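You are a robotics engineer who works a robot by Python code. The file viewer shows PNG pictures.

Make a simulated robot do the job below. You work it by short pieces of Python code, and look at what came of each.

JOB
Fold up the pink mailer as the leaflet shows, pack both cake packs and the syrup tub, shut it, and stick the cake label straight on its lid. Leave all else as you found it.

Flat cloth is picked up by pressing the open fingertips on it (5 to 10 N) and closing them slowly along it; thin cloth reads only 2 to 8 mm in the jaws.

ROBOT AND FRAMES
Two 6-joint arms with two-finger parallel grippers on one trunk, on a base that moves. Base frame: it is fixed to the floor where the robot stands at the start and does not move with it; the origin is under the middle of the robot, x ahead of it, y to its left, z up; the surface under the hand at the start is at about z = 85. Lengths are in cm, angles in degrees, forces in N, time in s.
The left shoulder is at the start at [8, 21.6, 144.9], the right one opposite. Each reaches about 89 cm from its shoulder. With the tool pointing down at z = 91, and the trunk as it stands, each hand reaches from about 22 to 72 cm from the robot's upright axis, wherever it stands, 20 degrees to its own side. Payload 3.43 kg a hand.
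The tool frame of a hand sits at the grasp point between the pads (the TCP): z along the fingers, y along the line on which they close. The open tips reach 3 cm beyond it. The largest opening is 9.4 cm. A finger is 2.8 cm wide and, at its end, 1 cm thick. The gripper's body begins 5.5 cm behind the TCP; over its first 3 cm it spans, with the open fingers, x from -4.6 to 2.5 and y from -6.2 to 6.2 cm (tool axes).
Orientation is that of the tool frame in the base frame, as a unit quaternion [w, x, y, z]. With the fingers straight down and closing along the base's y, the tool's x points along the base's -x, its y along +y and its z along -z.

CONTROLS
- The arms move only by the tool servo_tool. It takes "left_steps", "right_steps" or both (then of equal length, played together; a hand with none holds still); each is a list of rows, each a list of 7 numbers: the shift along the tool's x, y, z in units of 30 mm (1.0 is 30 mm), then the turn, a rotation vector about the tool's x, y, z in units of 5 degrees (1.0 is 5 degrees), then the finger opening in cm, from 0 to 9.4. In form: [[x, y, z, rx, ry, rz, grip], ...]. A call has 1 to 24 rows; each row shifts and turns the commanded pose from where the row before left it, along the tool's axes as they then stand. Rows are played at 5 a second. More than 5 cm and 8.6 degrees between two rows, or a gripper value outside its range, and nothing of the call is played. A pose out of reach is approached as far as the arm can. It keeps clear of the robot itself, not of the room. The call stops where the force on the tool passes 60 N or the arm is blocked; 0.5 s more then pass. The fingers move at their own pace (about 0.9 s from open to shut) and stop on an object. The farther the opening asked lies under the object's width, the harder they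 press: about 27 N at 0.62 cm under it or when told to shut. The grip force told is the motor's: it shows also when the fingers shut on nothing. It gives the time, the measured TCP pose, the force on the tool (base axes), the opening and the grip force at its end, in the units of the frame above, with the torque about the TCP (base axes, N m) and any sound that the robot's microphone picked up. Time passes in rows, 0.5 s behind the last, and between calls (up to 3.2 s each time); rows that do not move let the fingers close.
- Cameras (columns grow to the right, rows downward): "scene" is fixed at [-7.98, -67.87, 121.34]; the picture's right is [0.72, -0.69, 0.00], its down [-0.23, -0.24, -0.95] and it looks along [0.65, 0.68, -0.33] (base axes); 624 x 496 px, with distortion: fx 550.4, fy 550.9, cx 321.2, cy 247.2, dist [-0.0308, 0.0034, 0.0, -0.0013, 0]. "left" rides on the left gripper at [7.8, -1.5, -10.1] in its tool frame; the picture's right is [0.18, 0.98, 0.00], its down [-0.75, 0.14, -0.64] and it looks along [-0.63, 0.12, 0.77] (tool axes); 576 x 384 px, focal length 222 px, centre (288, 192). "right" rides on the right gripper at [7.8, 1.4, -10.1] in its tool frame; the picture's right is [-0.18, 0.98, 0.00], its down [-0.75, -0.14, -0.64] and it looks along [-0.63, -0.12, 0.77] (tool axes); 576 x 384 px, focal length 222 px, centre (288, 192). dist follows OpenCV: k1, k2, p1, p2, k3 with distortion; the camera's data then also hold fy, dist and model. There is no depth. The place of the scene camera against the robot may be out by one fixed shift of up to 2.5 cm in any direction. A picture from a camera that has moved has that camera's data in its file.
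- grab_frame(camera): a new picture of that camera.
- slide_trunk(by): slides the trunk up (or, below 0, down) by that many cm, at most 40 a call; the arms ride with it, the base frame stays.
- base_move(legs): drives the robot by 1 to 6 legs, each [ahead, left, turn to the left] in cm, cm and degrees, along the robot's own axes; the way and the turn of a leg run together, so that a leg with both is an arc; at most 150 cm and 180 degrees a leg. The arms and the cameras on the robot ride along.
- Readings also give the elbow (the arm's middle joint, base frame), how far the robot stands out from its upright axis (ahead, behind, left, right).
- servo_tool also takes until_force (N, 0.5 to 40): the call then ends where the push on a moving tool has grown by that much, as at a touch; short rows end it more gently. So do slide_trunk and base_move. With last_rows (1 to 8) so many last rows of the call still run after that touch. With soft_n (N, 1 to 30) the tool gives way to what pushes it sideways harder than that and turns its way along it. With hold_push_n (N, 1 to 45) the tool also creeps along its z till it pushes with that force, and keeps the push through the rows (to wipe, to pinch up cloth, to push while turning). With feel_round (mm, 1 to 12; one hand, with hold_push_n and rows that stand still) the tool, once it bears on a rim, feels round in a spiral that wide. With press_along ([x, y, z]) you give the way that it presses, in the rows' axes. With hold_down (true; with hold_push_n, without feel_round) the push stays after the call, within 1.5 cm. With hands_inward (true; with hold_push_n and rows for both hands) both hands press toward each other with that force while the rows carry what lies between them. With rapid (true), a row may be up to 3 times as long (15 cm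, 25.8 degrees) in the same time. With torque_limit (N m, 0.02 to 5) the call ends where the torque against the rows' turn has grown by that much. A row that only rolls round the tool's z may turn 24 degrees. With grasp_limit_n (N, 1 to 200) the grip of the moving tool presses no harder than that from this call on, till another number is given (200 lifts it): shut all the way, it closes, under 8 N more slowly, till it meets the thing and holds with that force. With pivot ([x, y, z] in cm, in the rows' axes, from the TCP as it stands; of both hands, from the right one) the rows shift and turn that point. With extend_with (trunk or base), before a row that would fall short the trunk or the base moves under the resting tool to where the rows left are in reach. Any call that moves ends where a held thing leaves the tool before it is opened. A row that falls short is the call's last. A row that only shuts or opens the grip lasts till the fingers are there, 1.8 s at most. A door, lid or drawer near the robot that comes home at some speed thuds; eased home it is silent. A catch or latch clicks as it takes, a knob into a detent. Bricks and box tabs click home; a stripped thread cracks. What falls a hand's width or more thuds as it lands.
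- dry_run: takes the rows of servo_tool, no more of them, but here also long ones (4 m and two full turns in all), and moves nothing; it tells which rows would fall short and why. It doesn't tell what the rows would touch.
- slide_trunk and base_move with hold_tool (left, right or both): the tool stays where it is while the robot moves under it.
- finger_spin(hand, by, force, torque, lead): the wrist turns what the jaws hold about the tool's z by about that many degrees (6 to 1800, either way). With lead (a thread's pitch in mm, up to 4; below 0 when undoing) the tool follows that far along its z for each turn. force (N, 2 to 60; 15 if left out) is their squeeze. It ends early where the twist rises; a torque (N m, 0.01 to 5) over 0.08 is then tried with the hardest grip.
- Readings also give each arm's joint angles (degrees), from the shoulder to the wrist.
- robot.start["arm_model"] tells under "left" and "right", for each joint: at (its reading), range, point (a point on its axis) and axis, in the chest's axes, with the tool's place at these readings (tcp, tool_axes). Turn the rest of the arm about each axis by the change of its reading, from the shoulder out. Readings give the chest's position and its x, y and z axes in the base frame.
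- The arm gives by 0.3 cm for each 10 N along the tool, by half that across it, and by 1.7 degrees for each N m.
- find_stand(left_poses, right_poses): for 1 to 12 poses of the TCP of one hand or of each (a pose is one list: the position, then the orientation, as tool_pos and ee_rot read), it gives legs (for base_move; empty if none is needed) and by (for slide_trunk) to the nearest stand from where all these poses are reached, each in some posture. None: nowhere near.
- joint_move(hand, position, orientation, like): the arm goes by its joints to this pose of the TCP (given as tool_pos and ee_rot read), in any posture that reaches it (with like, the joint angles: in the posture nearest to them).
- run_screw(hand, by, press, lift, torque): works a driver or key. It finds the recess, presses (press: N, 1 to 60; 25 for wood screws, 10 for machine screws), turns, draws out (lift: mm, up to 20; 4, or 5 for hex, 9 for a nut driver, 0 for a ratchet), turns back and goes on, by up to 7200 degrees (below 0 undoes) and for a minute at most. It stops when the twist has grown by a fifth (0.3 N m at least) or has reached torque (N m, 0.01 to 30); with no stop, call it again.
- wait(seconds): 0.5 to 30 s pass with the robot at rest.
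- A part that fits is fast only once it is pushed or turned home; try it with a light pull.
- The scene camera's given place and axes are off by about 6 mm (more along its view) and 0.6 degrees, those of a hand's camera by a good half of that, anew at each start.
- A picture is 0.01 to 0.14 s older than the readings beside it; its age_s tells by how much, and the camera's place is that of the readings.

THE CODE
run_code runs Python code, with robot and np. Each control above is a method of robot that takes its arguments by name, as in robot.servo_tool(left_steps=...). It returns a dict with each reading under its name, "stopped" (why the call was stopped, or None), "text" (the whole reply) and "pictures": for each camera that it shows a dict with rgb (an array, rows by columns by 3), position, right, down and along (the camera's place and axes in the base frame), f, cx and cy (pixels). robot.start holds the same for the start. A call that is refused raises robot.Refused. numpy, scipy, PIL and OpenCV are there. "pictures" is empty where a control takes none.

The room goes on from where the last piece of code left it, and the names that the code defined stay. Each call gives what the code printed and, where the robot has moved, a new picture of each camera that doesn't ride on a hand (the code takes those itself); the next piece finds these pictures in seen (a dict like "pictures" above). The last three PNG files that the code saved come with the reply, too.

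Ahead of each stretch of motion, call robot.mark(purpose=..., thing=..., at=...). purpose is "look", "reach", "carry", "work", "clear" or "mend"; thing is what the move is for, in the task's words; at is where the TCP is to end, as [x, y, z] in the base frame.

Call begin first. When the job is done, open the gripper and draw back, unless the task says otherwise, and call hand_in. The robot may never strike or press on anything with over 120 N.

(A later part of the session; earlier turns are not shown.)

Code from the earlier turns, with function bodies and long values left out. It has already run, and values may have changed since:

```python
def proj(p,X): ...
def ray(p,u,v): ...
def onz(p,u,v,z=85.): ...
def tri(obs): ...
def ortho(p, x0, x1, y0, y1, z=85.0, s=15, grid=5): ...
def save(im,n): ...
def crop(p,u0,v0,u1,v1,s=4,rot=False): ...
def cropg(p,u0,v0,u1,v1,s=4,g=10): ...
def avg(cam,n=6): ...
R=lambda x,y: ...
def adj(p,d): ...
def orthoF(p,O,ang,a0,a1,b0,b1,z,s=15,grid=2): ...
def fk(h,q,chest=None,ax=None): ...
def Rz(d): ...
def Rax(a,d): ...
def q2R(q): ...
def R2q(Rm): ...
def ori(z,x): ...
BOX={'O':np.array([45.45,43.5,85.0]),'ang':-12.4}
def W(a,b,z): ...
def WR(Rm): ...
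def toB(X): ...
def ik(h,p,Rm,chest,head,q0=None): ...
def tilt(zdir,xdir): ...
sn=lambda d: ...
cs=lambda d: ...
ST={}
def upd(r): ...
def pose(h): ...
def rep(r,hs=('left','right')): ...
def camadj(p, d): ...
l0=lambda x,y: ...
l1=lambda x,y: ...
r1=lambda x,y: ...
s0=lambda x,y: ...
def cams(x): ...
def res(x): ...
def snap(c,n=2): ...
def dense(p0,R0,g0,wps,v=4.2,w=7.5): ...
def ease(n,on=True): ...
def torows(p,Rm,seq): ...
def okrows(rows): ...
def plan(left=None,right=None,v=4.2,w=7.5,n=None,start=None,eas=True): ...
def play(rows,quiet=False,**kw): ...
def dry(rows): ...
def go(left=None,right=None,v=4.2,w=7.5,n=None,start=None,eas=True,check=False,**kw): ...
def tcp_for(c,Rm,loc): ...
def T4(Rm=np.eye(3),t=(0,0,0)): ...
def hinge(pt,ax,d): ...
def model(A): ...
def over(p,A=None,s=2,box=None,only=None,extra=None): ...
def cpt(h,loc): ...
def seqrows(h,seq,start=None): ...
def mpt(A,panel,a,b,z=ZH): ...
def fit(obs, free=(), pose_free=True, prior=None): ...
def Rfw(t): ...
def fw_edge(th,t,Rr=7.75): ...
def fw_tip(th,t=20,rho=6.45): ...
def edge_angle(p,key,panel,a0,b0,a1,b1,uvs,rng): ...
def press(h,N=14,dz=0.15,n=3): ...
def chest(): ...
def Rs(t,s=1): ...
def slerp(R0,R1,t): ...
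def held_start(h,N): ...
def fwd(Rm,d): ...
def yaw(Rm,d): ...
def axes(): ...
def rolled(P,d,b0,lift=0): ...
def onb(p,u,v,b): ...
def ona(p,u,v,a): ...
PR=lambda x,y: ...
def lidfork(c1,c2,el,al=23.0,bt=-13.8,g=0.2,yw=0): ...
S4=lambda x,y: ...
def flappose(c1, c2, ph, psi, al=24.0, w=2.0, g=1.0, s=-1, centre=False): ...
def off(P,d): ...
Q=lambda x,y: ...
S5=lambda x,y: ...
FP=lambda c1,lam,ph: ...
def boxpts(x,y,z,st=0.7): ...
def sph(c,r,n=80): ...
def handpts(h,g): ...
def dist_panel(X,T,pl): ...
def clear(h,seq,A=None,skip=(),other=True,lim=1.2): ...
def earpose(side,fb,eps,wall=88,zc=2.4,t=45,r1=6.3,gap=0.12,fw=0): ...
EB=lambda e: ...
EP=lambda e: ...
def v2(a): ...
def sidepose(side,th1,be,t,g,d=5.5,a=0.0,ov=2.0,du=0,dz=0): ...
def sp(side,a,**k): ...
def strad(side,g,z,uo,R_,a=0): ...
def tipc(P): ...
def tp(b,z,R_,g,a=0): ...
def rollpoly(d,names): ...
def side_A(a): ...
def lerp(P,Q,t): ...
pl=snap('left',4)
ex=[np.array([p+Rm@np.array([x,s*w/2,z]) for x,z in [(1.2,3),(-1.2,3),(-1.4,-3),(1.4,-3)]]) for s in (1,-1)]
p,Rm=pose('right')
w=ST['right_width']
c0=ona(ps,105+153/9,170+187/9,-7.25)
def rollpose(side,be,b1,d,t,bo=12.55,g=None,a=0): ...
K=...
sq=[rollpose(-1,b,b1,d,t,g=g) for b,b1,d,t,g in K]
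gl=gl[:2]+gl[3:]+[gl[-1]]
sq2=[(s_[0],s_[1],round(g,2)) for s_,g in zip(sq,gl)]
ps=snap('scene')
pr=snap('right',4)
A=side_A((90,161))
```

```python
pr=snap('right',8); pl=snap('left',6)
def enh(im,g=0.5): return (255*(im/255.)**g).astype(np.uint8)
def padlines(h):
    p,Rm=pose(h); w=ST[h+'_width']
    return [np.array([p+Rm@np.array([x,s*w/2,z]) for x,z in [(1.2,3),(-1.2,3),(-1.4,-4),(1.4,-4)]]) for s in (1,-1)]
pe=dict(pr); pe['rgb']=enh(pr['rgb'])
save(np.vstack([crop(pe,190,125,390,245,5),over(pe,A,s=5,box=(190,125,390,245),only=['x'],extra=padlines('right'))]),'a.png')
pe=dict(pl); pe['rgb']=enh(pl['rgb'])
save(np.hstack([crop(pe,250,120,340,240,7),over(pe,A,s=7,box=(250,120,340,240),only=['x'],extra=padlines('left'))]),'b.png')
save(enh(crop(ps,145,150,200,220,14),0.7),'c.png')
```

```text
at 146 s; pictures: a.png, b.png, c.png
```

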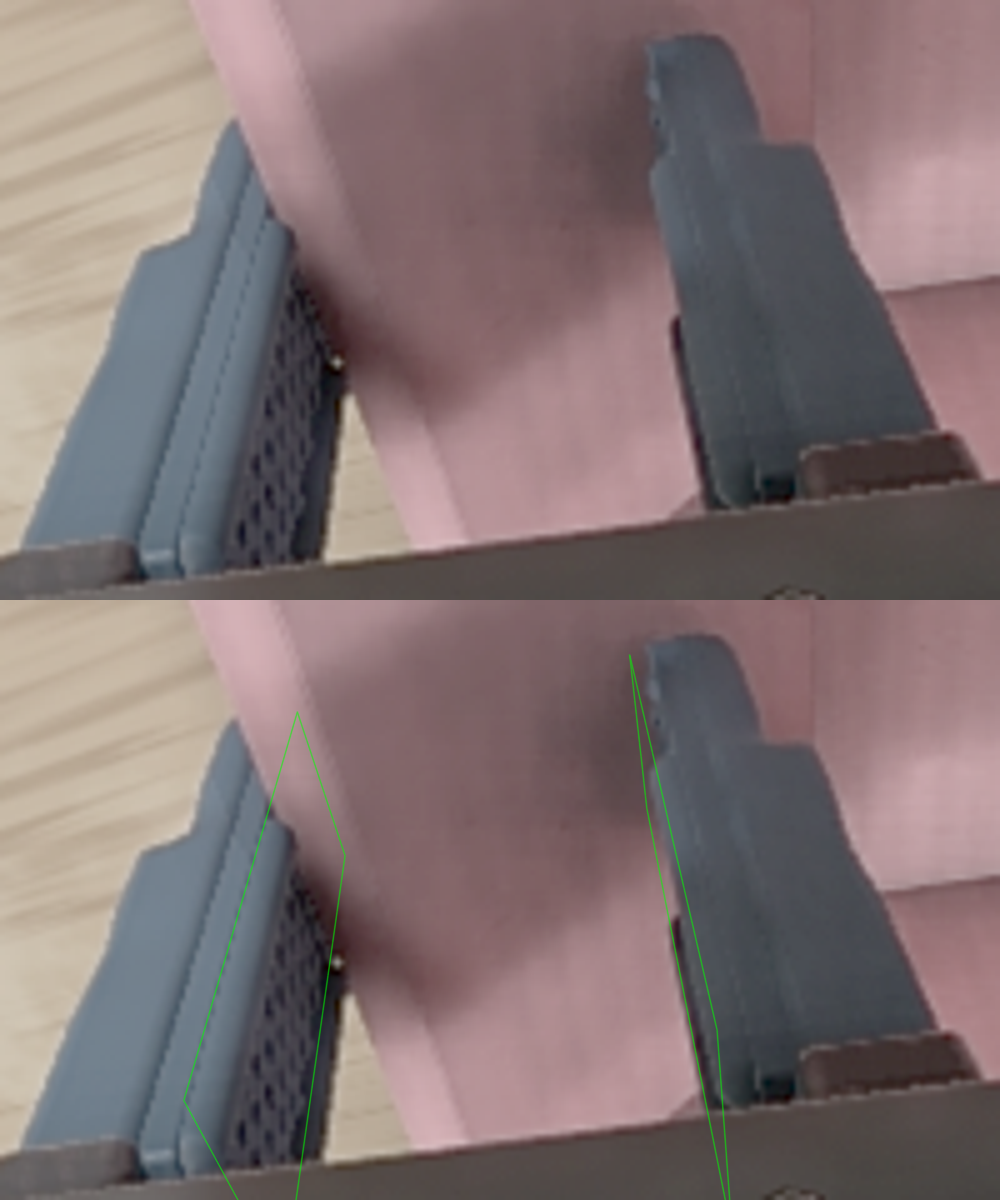

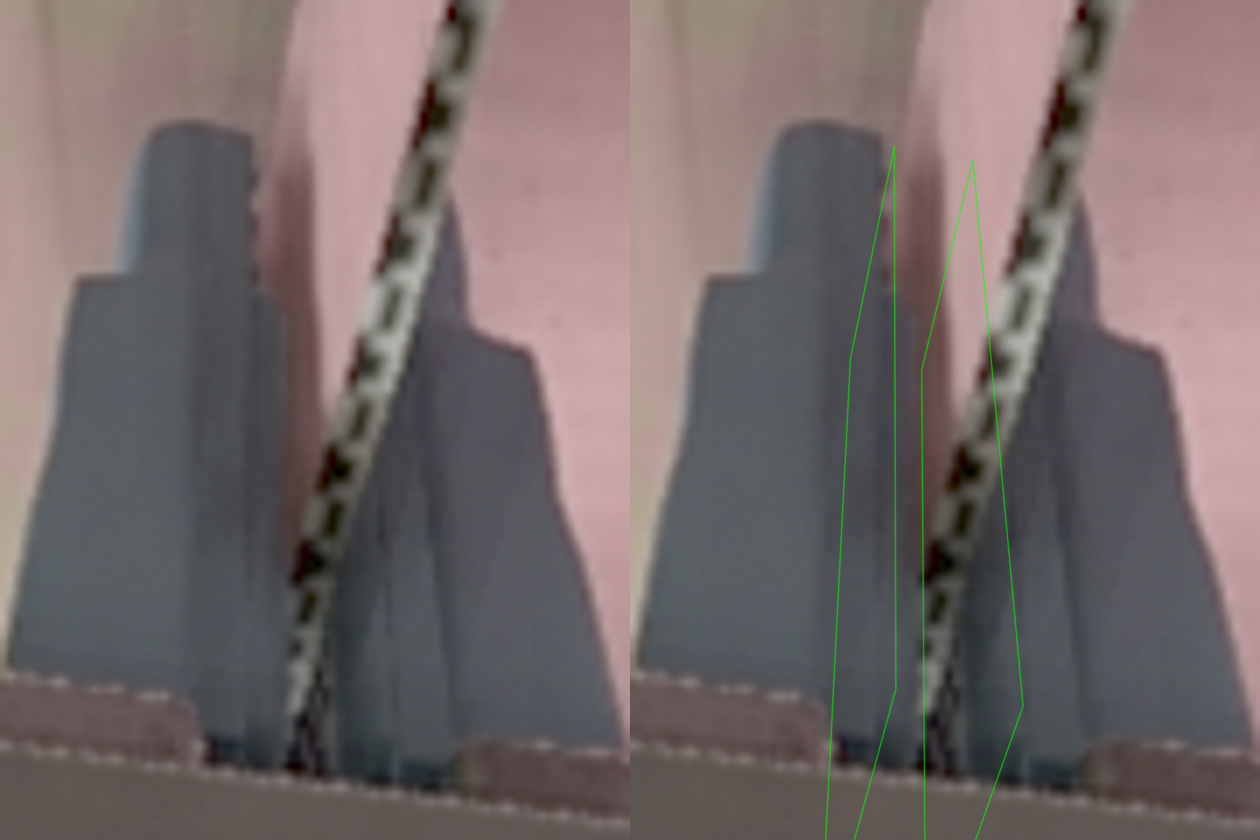

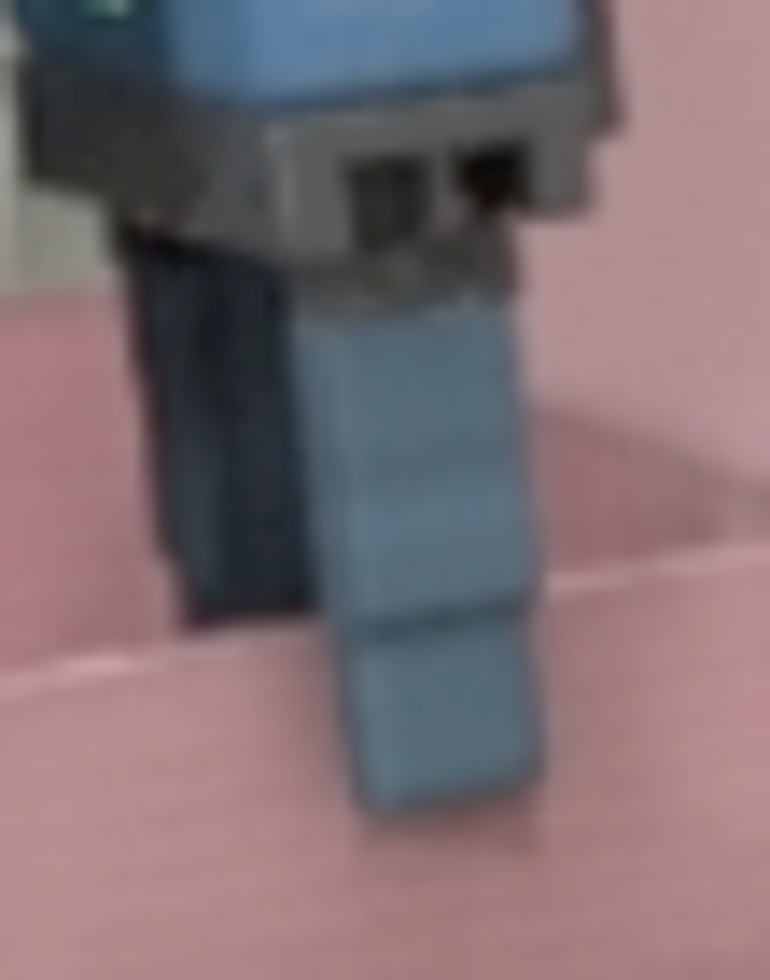

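```python
save(over(pl,A),'l.png'); save(cropg(pr,170,0,290,90,9),'a.png'); save(cropg(pr,470,40,576,200,6),'b.png')
print('R cam: front wall right end',toB(onz(pr,196,20,85+8.0)).round(2),' outer wall top corner',toB(onz(pr,189,21,85+7.9)).round(2))
print('front wall top',[toB(onz(pr,*uv,85+8.0)).round(2) for uv in [(230,10),(270,1)]])
print('spine outer',[toB(onz(pr,*uv,85+8.0)).round(2) for uv in [(193,32),(228,125),(273,234)]],'inner',[toB(onz(pr,*uv,85+8.0)).round(2) for uv in [(210,29),(250,140),(284,234)]])
print('R cam: back crease',[toB(onz(pr,u/2,v/2,85.22)).round(2) for u,v in [(740,368),(1040,328)]])
for z in (1.5,2,2.5,3): print(z,[toB(onz(pr,*uv,85+z)).round(2) for uv in [(348.5,5),(349.3,33),(352,100),(352,140)]])
print(cpt('right',[0,2.22,3]).round(2),cpt('right',[0,-2.22,3]).round(2),cpt('right',[0,-1.92,0.25]).round(2))
```

```text
R cam: front wall right end [ -7.41 -11.68   8.  ]  outer wall top corner [ -7.43 -11.99   7.9 ]
front wall top [array([ -7.44, -10.33,   8.  ]), array([-7.41, -8.85,  8.  ])]
spine outer [array([ -7.09, -11.96,   8.  ]), array([ -3.31, -11.99,   8.  ]), array([  5.32, -11.76,   8.  ])] inner [array([ -7.06, -11.28,   8.  ]), array([ -2.34, -11.16,   8.  ]), array([  5.44, -10.96,   8.  ])]
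R cam: back crease [array([ 8.37, -2.79,  0.22]), array([ 8.2 , 10.84,  0.22])]
1.5 [array([-6.48, -5.02,  1.5 ]), array([-5.13, -4.99,  1.5 ]), array([-1.03, -4.83,  1.5 ]), array([ 2.24, -4.84,  1.5 ])]
2 [array([-6.5 , -5.11,  2.  ]), array([-5.19, -5.07,  2.  ]), array([-1.21, -4.93,  2.  ]), array([ 1.96, -4.93,  2.  ])]
2.5 [array([-6.52, -5.19,  2.5 ]), array([-5.26, -5.16,  2.5 ]), array([-1.4 , -5.02,  2.5 ]), array([ 1.68, -5.02,  2.5 ])]
3 [array([-6.55, -5.28,  3.  ]), array([-5.32, -5.25,  3.  ]), array([-1.59, -5.11,  3.  ]), array([ 1.39, -5.12,  3.  ])]
[ 0.7  -7.79  5.12] [  0.68 -12.22   5.28] [  0.65 -11.82   8.02]
at 146 s; pictures: l.png, a.png, b.png
```

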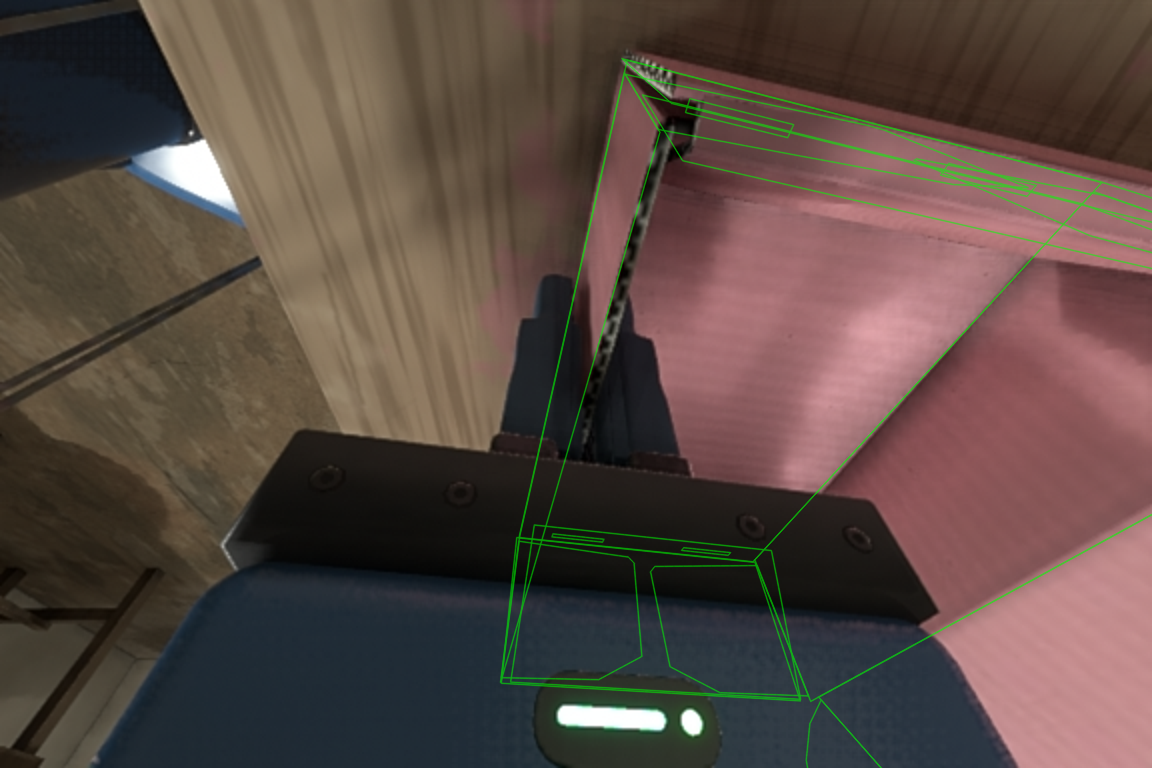

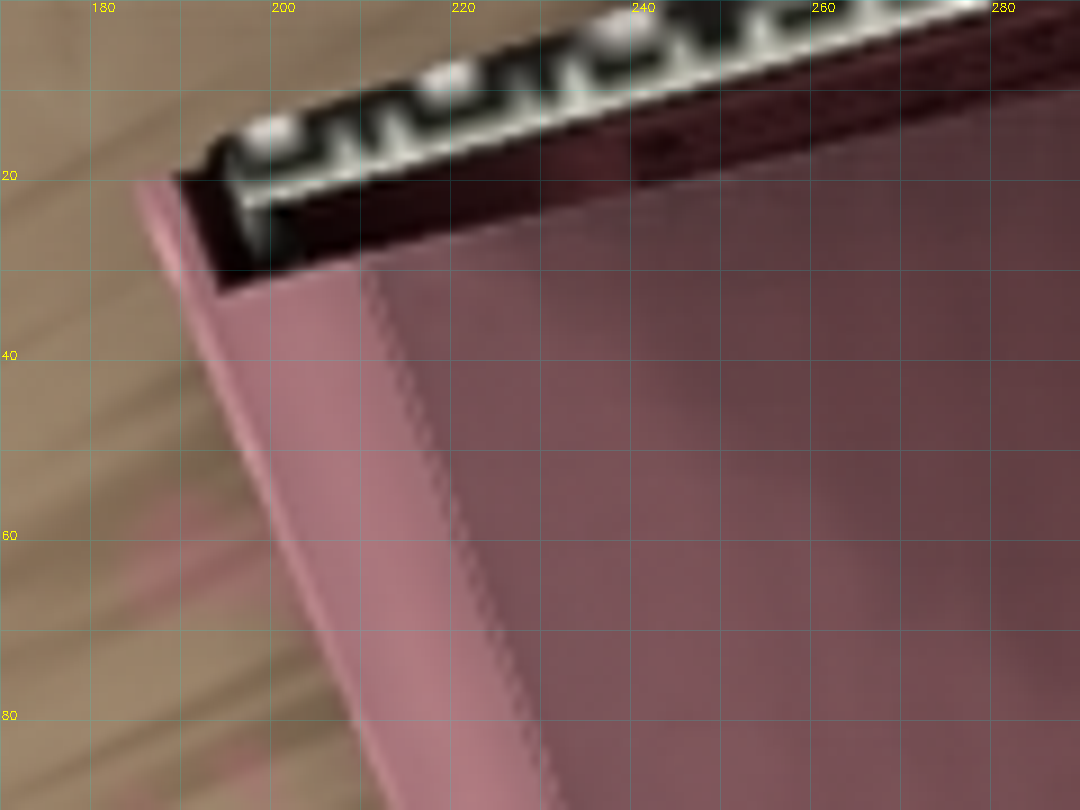

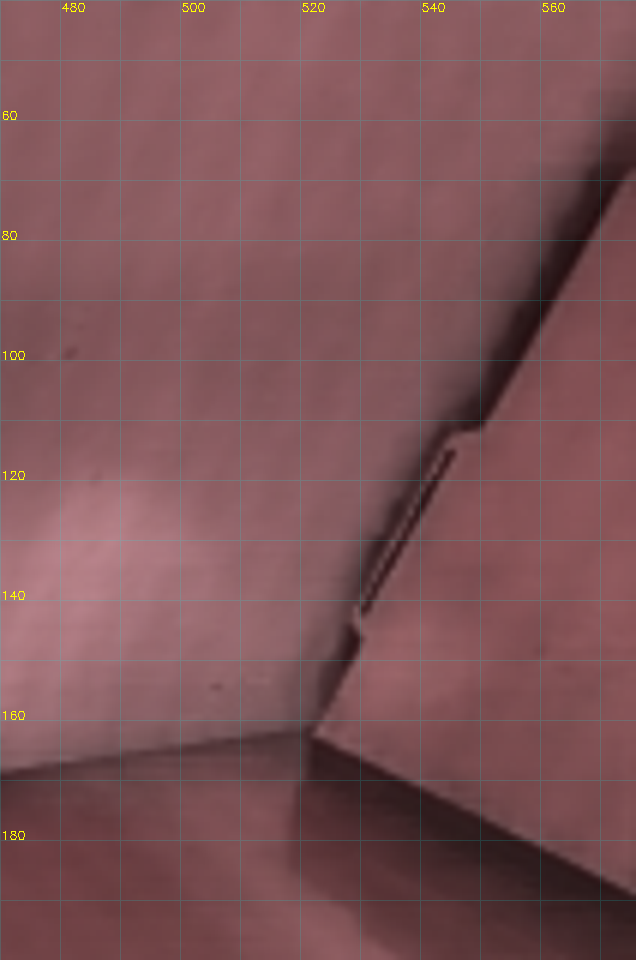

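```python
BOX['O']=W(0.3,0.28,0); BOX['ang']+=0.9
def opose(side,zo,t,g,a=0,b0=12.52):
    R_=Rs(t,-side); bo=b0+max(0,0.3-2.75*sn(t))
    return (tcp_for(W(a,side*bo,zo),R_,[0,side*g/2,3]),R_,g)
def rollpose(side,be,b1,d,t,a=0,b0=12.52):
    u=12.35-0.65*sn(b1)-d*sn(be)+0.11*cs(be); z=7.87+0.65*cs(b1)+d*cs(be)+0.11*sn(be)
    bo=b0+max(0,0.3-2.75*sn(t)); g=(bo-u)/cs(t)
    return opose(side,z-g*sn(t),t,g,a,b0)
print(cpt('right',[0,-2.22,3]).round(2))
p0,R0=pose('right'); c0=cpt('right',[0,-2.22,3])
def op2(b,zo,t,g): R_=Rs(t,1); return (tcp_for(W(0.25,b,zo),R_,[0,-g/2,3]),R_,g)
sq=[op2(-12.55,5.55,2,5.2),op2(-12.55,5.55,7,6.2),op2(-12.52,5.3,11,7.2),op2(-12.52,4.6,11,7.2)]+[rollpose(-1,b,90,6.9,t,a=0.1) for b,t in [(115,10),(124,7),(132,4),(139,2),(145,0),(151,0),(156,0),(161,0)]]
gl=[s_[2] for s_ in sq]; gl[0]=5.8; gl[1]=6.8; gl[4]=7.2
sq2=[(s_[0],s_[1],round(float(g),2)) for s_,g in zip(sq,gl)]
for s_ in sq2: print(toB(s_[0]).round(2),s_[2],toB(s_[0]+s_[1]@np.array([0,s_[2]/2,3])).round(2))
robot.mark(purpose='mend',thing='pink mailer right inner wall',at=list(sq[-1][0].round(1)))
r=play({'right':seqrows('right',sq2)},until_force=22)
ps=snap('scene'); pr=snap('right',4)
A=side_A((90,161))
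save(crop(ps,105,170,225,245,9),'s.png'); save(over(pr,A),'r.png'); save(cropg(pr,190,0,370,160,6),'r2.png')
```

```text
[  0.18 -12.51   5.28]
[  0.25 -10.06   8.64] 5.8 [ 0.25 -7.05  5.74]
[ 0.25 -9.84  8.91] 6.8 [ 0.25 -6.1   6.34]
[ 0.25 -9.56  8.93] 7.2 [ 0.25 -5.45  6.67]
[ 0.25 -9.56  8.23] 7.2 [ 0.25 -5.45  5.97]
[ 0.1  -9.48  7.38] 7.2 [ 0.1  -5.41  5.05]
[ 0.1  -9.58  6.68] 6.65 [ 0.1  -5.92  4.1 ]
[ 0.1  -9.77  6.11] 6.14 [ 0.1  -6.5   3.33]
[  0.1  -10.01   5.63] 5.64 [ 0.1  -7.09  2.73]
[  0.1  -10.24   5.28] 5.17 [ 0.1  -7.65  2.28]
[  0.1  -10.54   4.89] 4.56 [ 0.1  -8.26  1.89]
[  0.1  -10.81   4.61] 4.03 [ 0.1  -8.79  1.61]
[  0.1  -11.08   4.38] 3.47 [ 0.1  -9.35  1.38]
t 149.6 stopped: stopped in row 12 (right hand): the held thing left the tool; the commanded pose is now the measured one
  left W [39.48 50.   90.12] B [-8.15  5.04  5.12] z [ 0.013 -0.007 -1.   ] x [ 0.001  1.    -0.007] F(B) [0.1 0.5 0. ] M [-0.14, 0.0, 0.06] w 0.74 g 27.1 q [-32  12   0  81   0 -93 -68]
  right W [46.8  33.57 89.19] B [  0.02 -10.98   4.19] z [-0.002  0.014 -1.   ] x [-1.     0.001  0.002] F(B) [-0.7  0.7  1.2] M [0.06, -0.01, 0.0] w 3.53 g 0.5 q [ -4  10   0  82   1 -92  14]
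  > right joints allow a turn about the tool's z of: [150.0, -180.0]
  > stops so far: 1, the hardest at 61 N
  > stopped in row 12 (right hand): the held thing left the tool; the commanded pose is now the measured one
at 150 s; pictures: scene, s.png, r.png, r2.png
```

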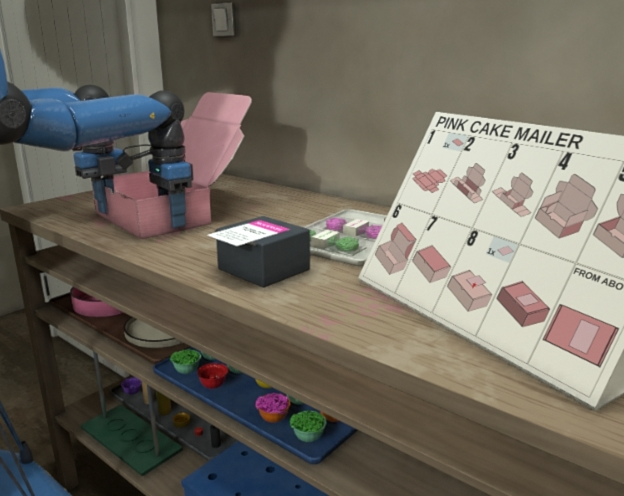

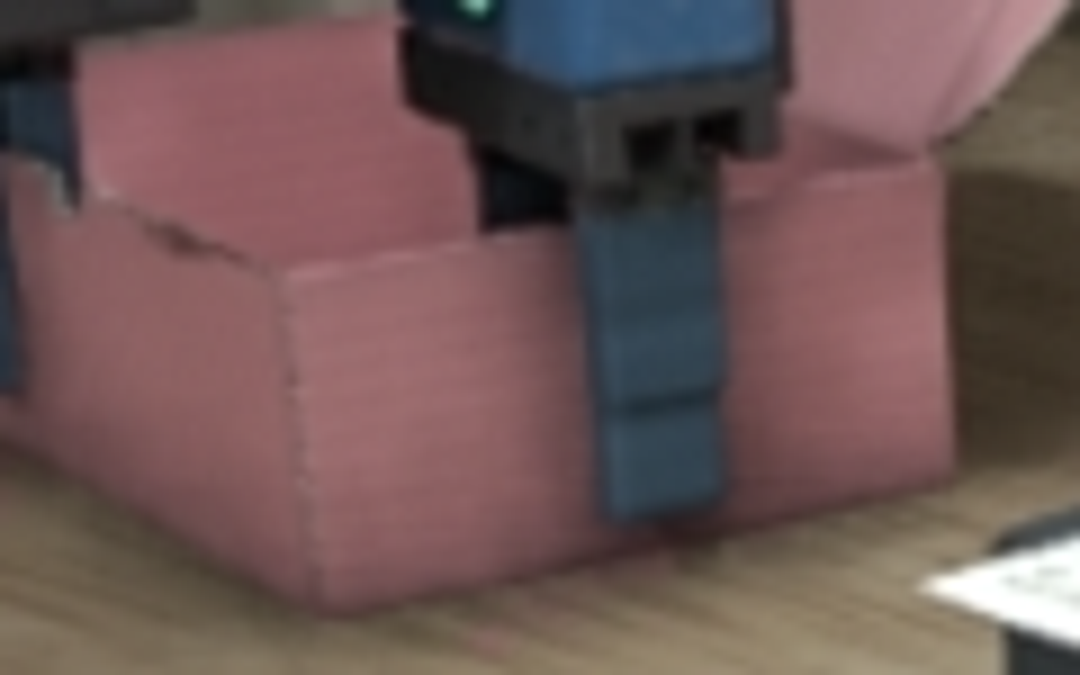

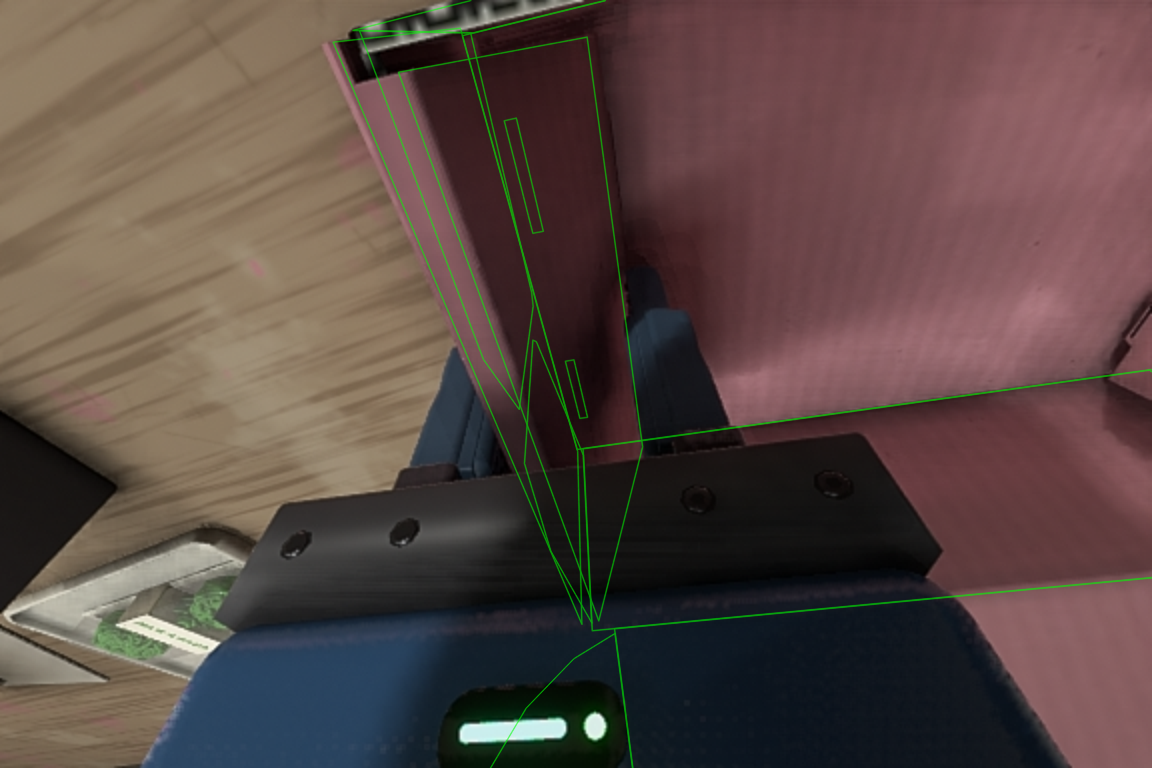

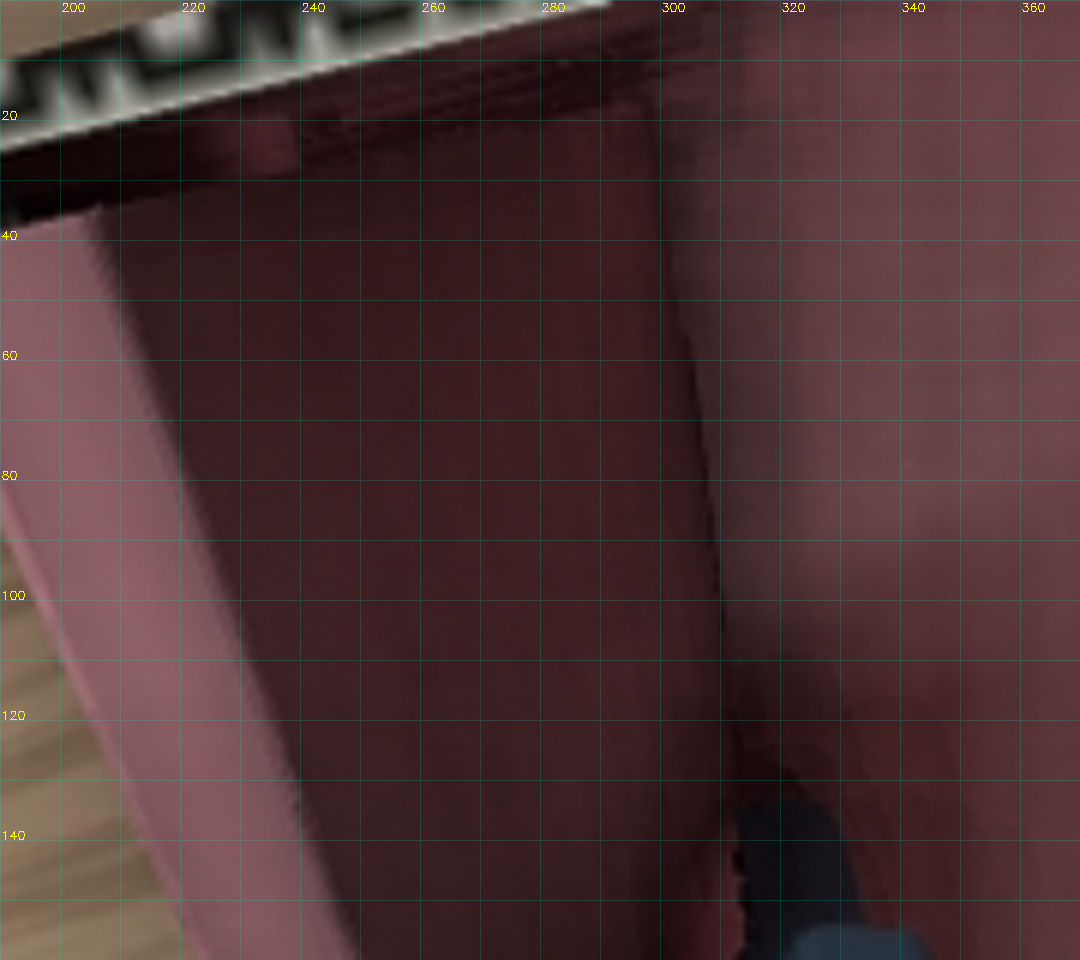

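```python
Rv=Rs(0,1)
sq=[(W(0.05,-12.78+g/2,z),Rv,gc) for g,z,gc in [(2.9,4.12,2.9),(2.35,4.06,2.35),(1.85,4.02,1.85),(1.4,4.0,1.4),(1.3,4.0,0.95)]]
robot.mark(purpose='work',thing='pink mailer right inner wall tabs',at=list(sq[-1][0].round(1)))
r=play({'right':seqrows('right',sq)})
ps=snap('scene'); pr=snap('right',6)
A=side_A((90,180))
pe=dict(pr); pe['rgb']=enh(pr['rgb'],0.6)
save(over(pe,A,s=6,box=(170,0,350,160),only=['slotR1','slotR-1','iR','oR']),'r.png'); save(cropg(pe,170,0,350,160,6),'r2.png')
```

```text
t 151.0 stopped: None
  left W [39.63 49.89 90.03] B [-8.    4.94  5.03] z [ 0.016 -0.004 -1.   ] x [ 0.001  1.    -0.004] F(B) [ 1.3 -5.2 -0.8] M [0.08, -0.07, 0.01] w 0.74 g 27.3 q [-32  12   0  81   0 -92 -68]
  right W [46.74 32.59 89.58] B [  0.02 -11.96   4.58] z [-0.001  0.03  -1.   ] x [-1.    -0.001  0.001] F(B) [-2.8  7.5  7.1] M [0.98, 0.19, -0.04] w 1.92 g 22.6 q [ -2  10   0  82   2 -93  12]
  > right joints allow a turn about the tool's z of: [160.0, -180.0]
  > stops so far: 1, the hardest at 61 N
at 151 s; pictures: scene, r.png, r2.png
```

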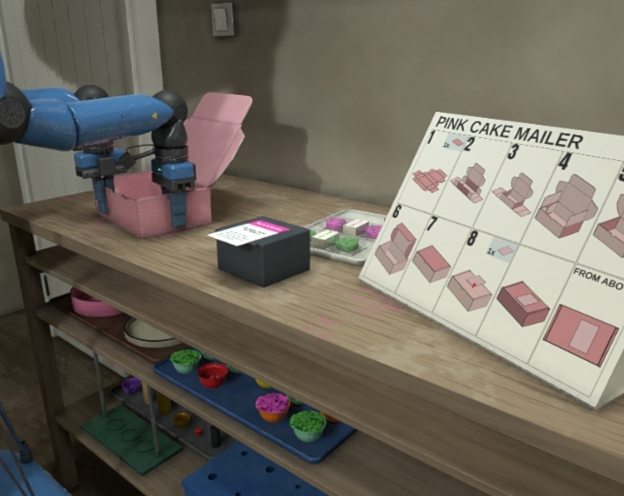

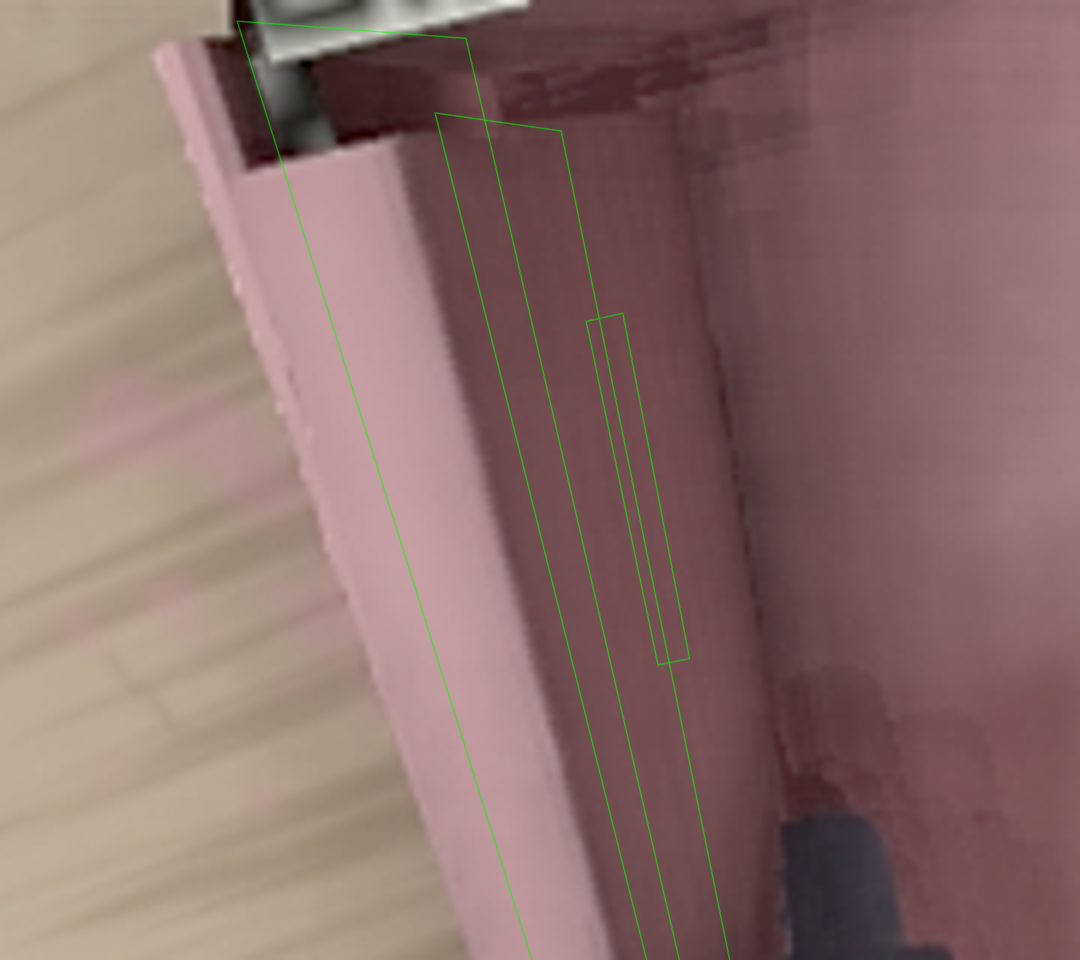

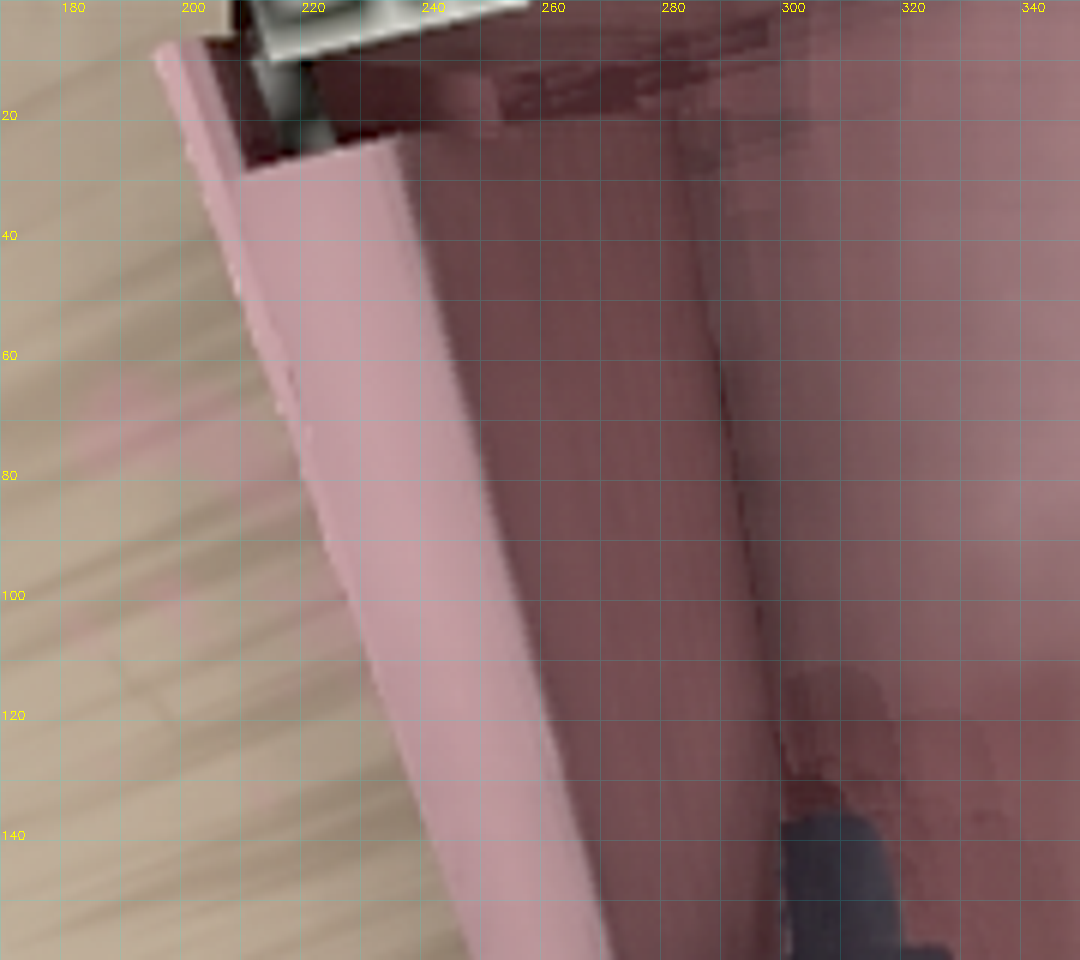

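```python
Pc=(W(0.05,-12.13,4.0),Rv)
def lean(P,d,side): return rolled((P[0]-[0,0,0.1],P[1]),-side*d,side*12.35,0.1)
print([(Rz(-BOX['ang'])@lean(Pc,d,-1)[1][:,2]).round(3) for d in (4,)],toB(lean(Pc,4,-1)[0]))
sq=[(*lean(Pc,d,-1),0.95) for d in (2.5,5,5,2.5,0)]
r=play({'right':seqrows('right',sq,start=Pc)})
pr=snap('right',6)
def foot(pr,box=(170,0,350,160),only=['slotR1','slotR-1','iR','oR']):
    pe=dict(pr); pe['rgb']=enh(pr['rgb'],0.6)
    save(over(pe,A,s=6,box=box,only=only),'r.png'); save(cropg(pe,*box,6),'r2.png')
foot(pr)
```

```text
[array([ 0.   ,  0.07 , -0.998])] [  0.05       -12.40258616   4.00584622]
t 152.4 stopped: None
  left W [39.69 49.79 89.97] B [-7.93  4.84  4.97] z [ 0.014 -0.008 -1.   ] x [ 0.002  1.    -0.008] F(B) [ 2.6 -5.6 -0.6] M [0.01, -0.06, -0.05] w 0.74 g 26.7 q [-32  12   0  81   0 -92 -68]
  right W [46.71 32.46 89.48] B [-1.00e-02 -1.21e+01  4.48e+00] z [ 0.002  0.018 -1.   ] x [-1.     0.003 -0.001] F(B) [-1.7  2.3  6.6] M [0.68, 0.03, -0.11] w 1.69 g 27.0 q [ -2  10   0  83   1 -92  12]
  > right joints allow a turn about the tool's z of: [160.0, -180.0]
  > stops so far: 1, the hardest at 61 N
at 152 s; pictures: scene, r.png, r2.png
```

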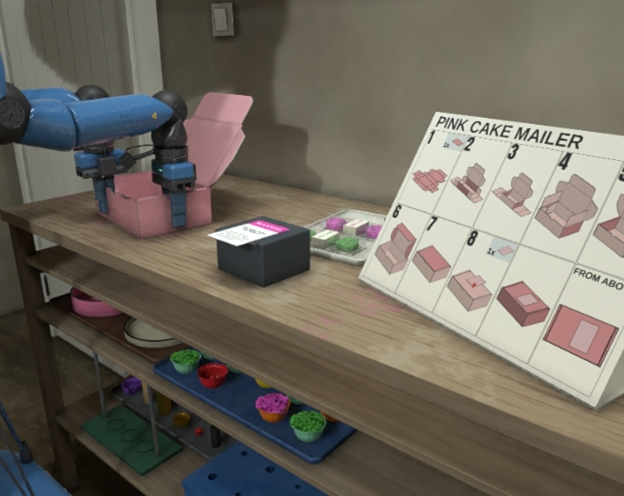

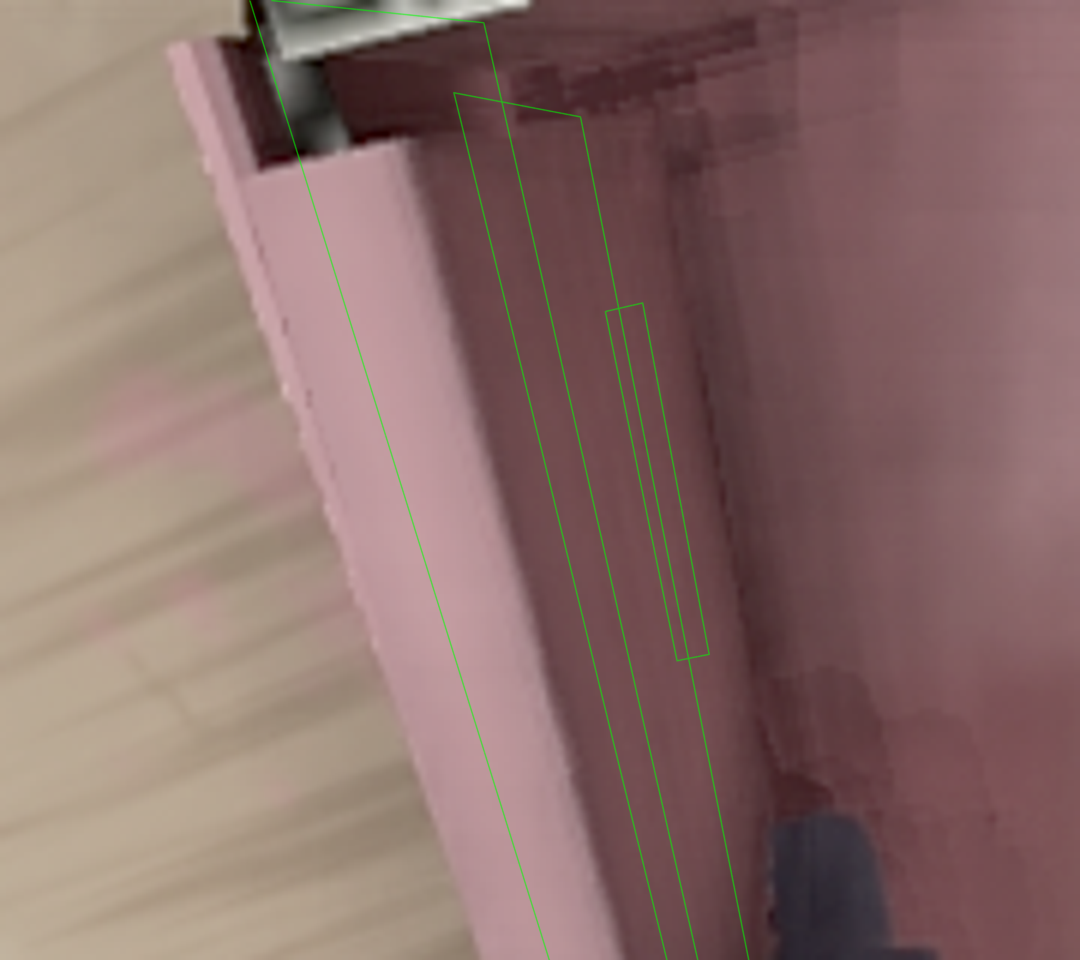

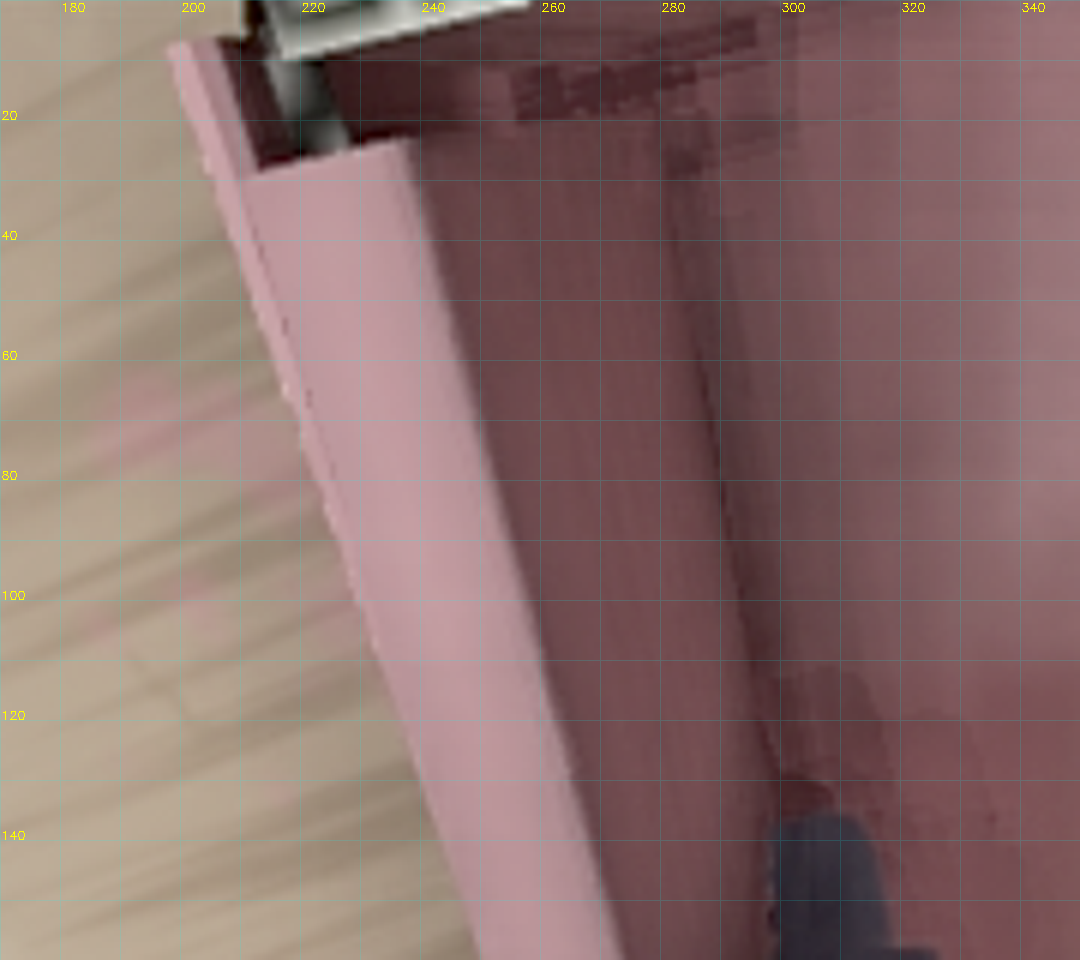

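```python
Rn=Rs(-2.5,1)
sq=[(W(0.05,-12.1,3.9),Rv,2.5),(W(0.05,-12.15,3.35),Rn,2.5),(W(0.05,-12.2,3.35),Rn,0.8),(W(0.05,-12.25,3.35),Rn,0.8)]
r=play({'right':seqrows('right',sq,start=Pc)}); Pc=sq[-1][:2]
pr=snap('right',6); foot(pr); ps=snap('scene',4); save(crop(ps,105,170,225,245,9),'s.png')
```

```text
t 154.2 stopped: None
  left W [39.56 50.09 89.97] B [-8.08  5.13  4.97] z [ 0.017 -0.005 -1.   ] x [ 0.001  1.    -0.005] F(B) [ 0.9 -1.7 -0.3] M [0.08, -0.06, -0.03] w 0.74 g 27.1 q [-32  12   0  81   0 -92 -68]
  right W [46.78 32.42 88.64] B [  0.06 -12.13   3.64] z [-0.001 -0.02  -1.   ] x [-1.     0.001  0.001] F(B) [-1.1  3.8  5.6] M [0.82, 0.03, -0.01] w 1.3 g 26.8 q [ -3  10   0  81  -1 -92  13]
  > right joints allow a turn about the tool's z of: [150.0, -180.0]
  > stops so far: 1, the hardest at 61 N
at 154 s; pictures: scene, r.png, r2.png, s.png
```

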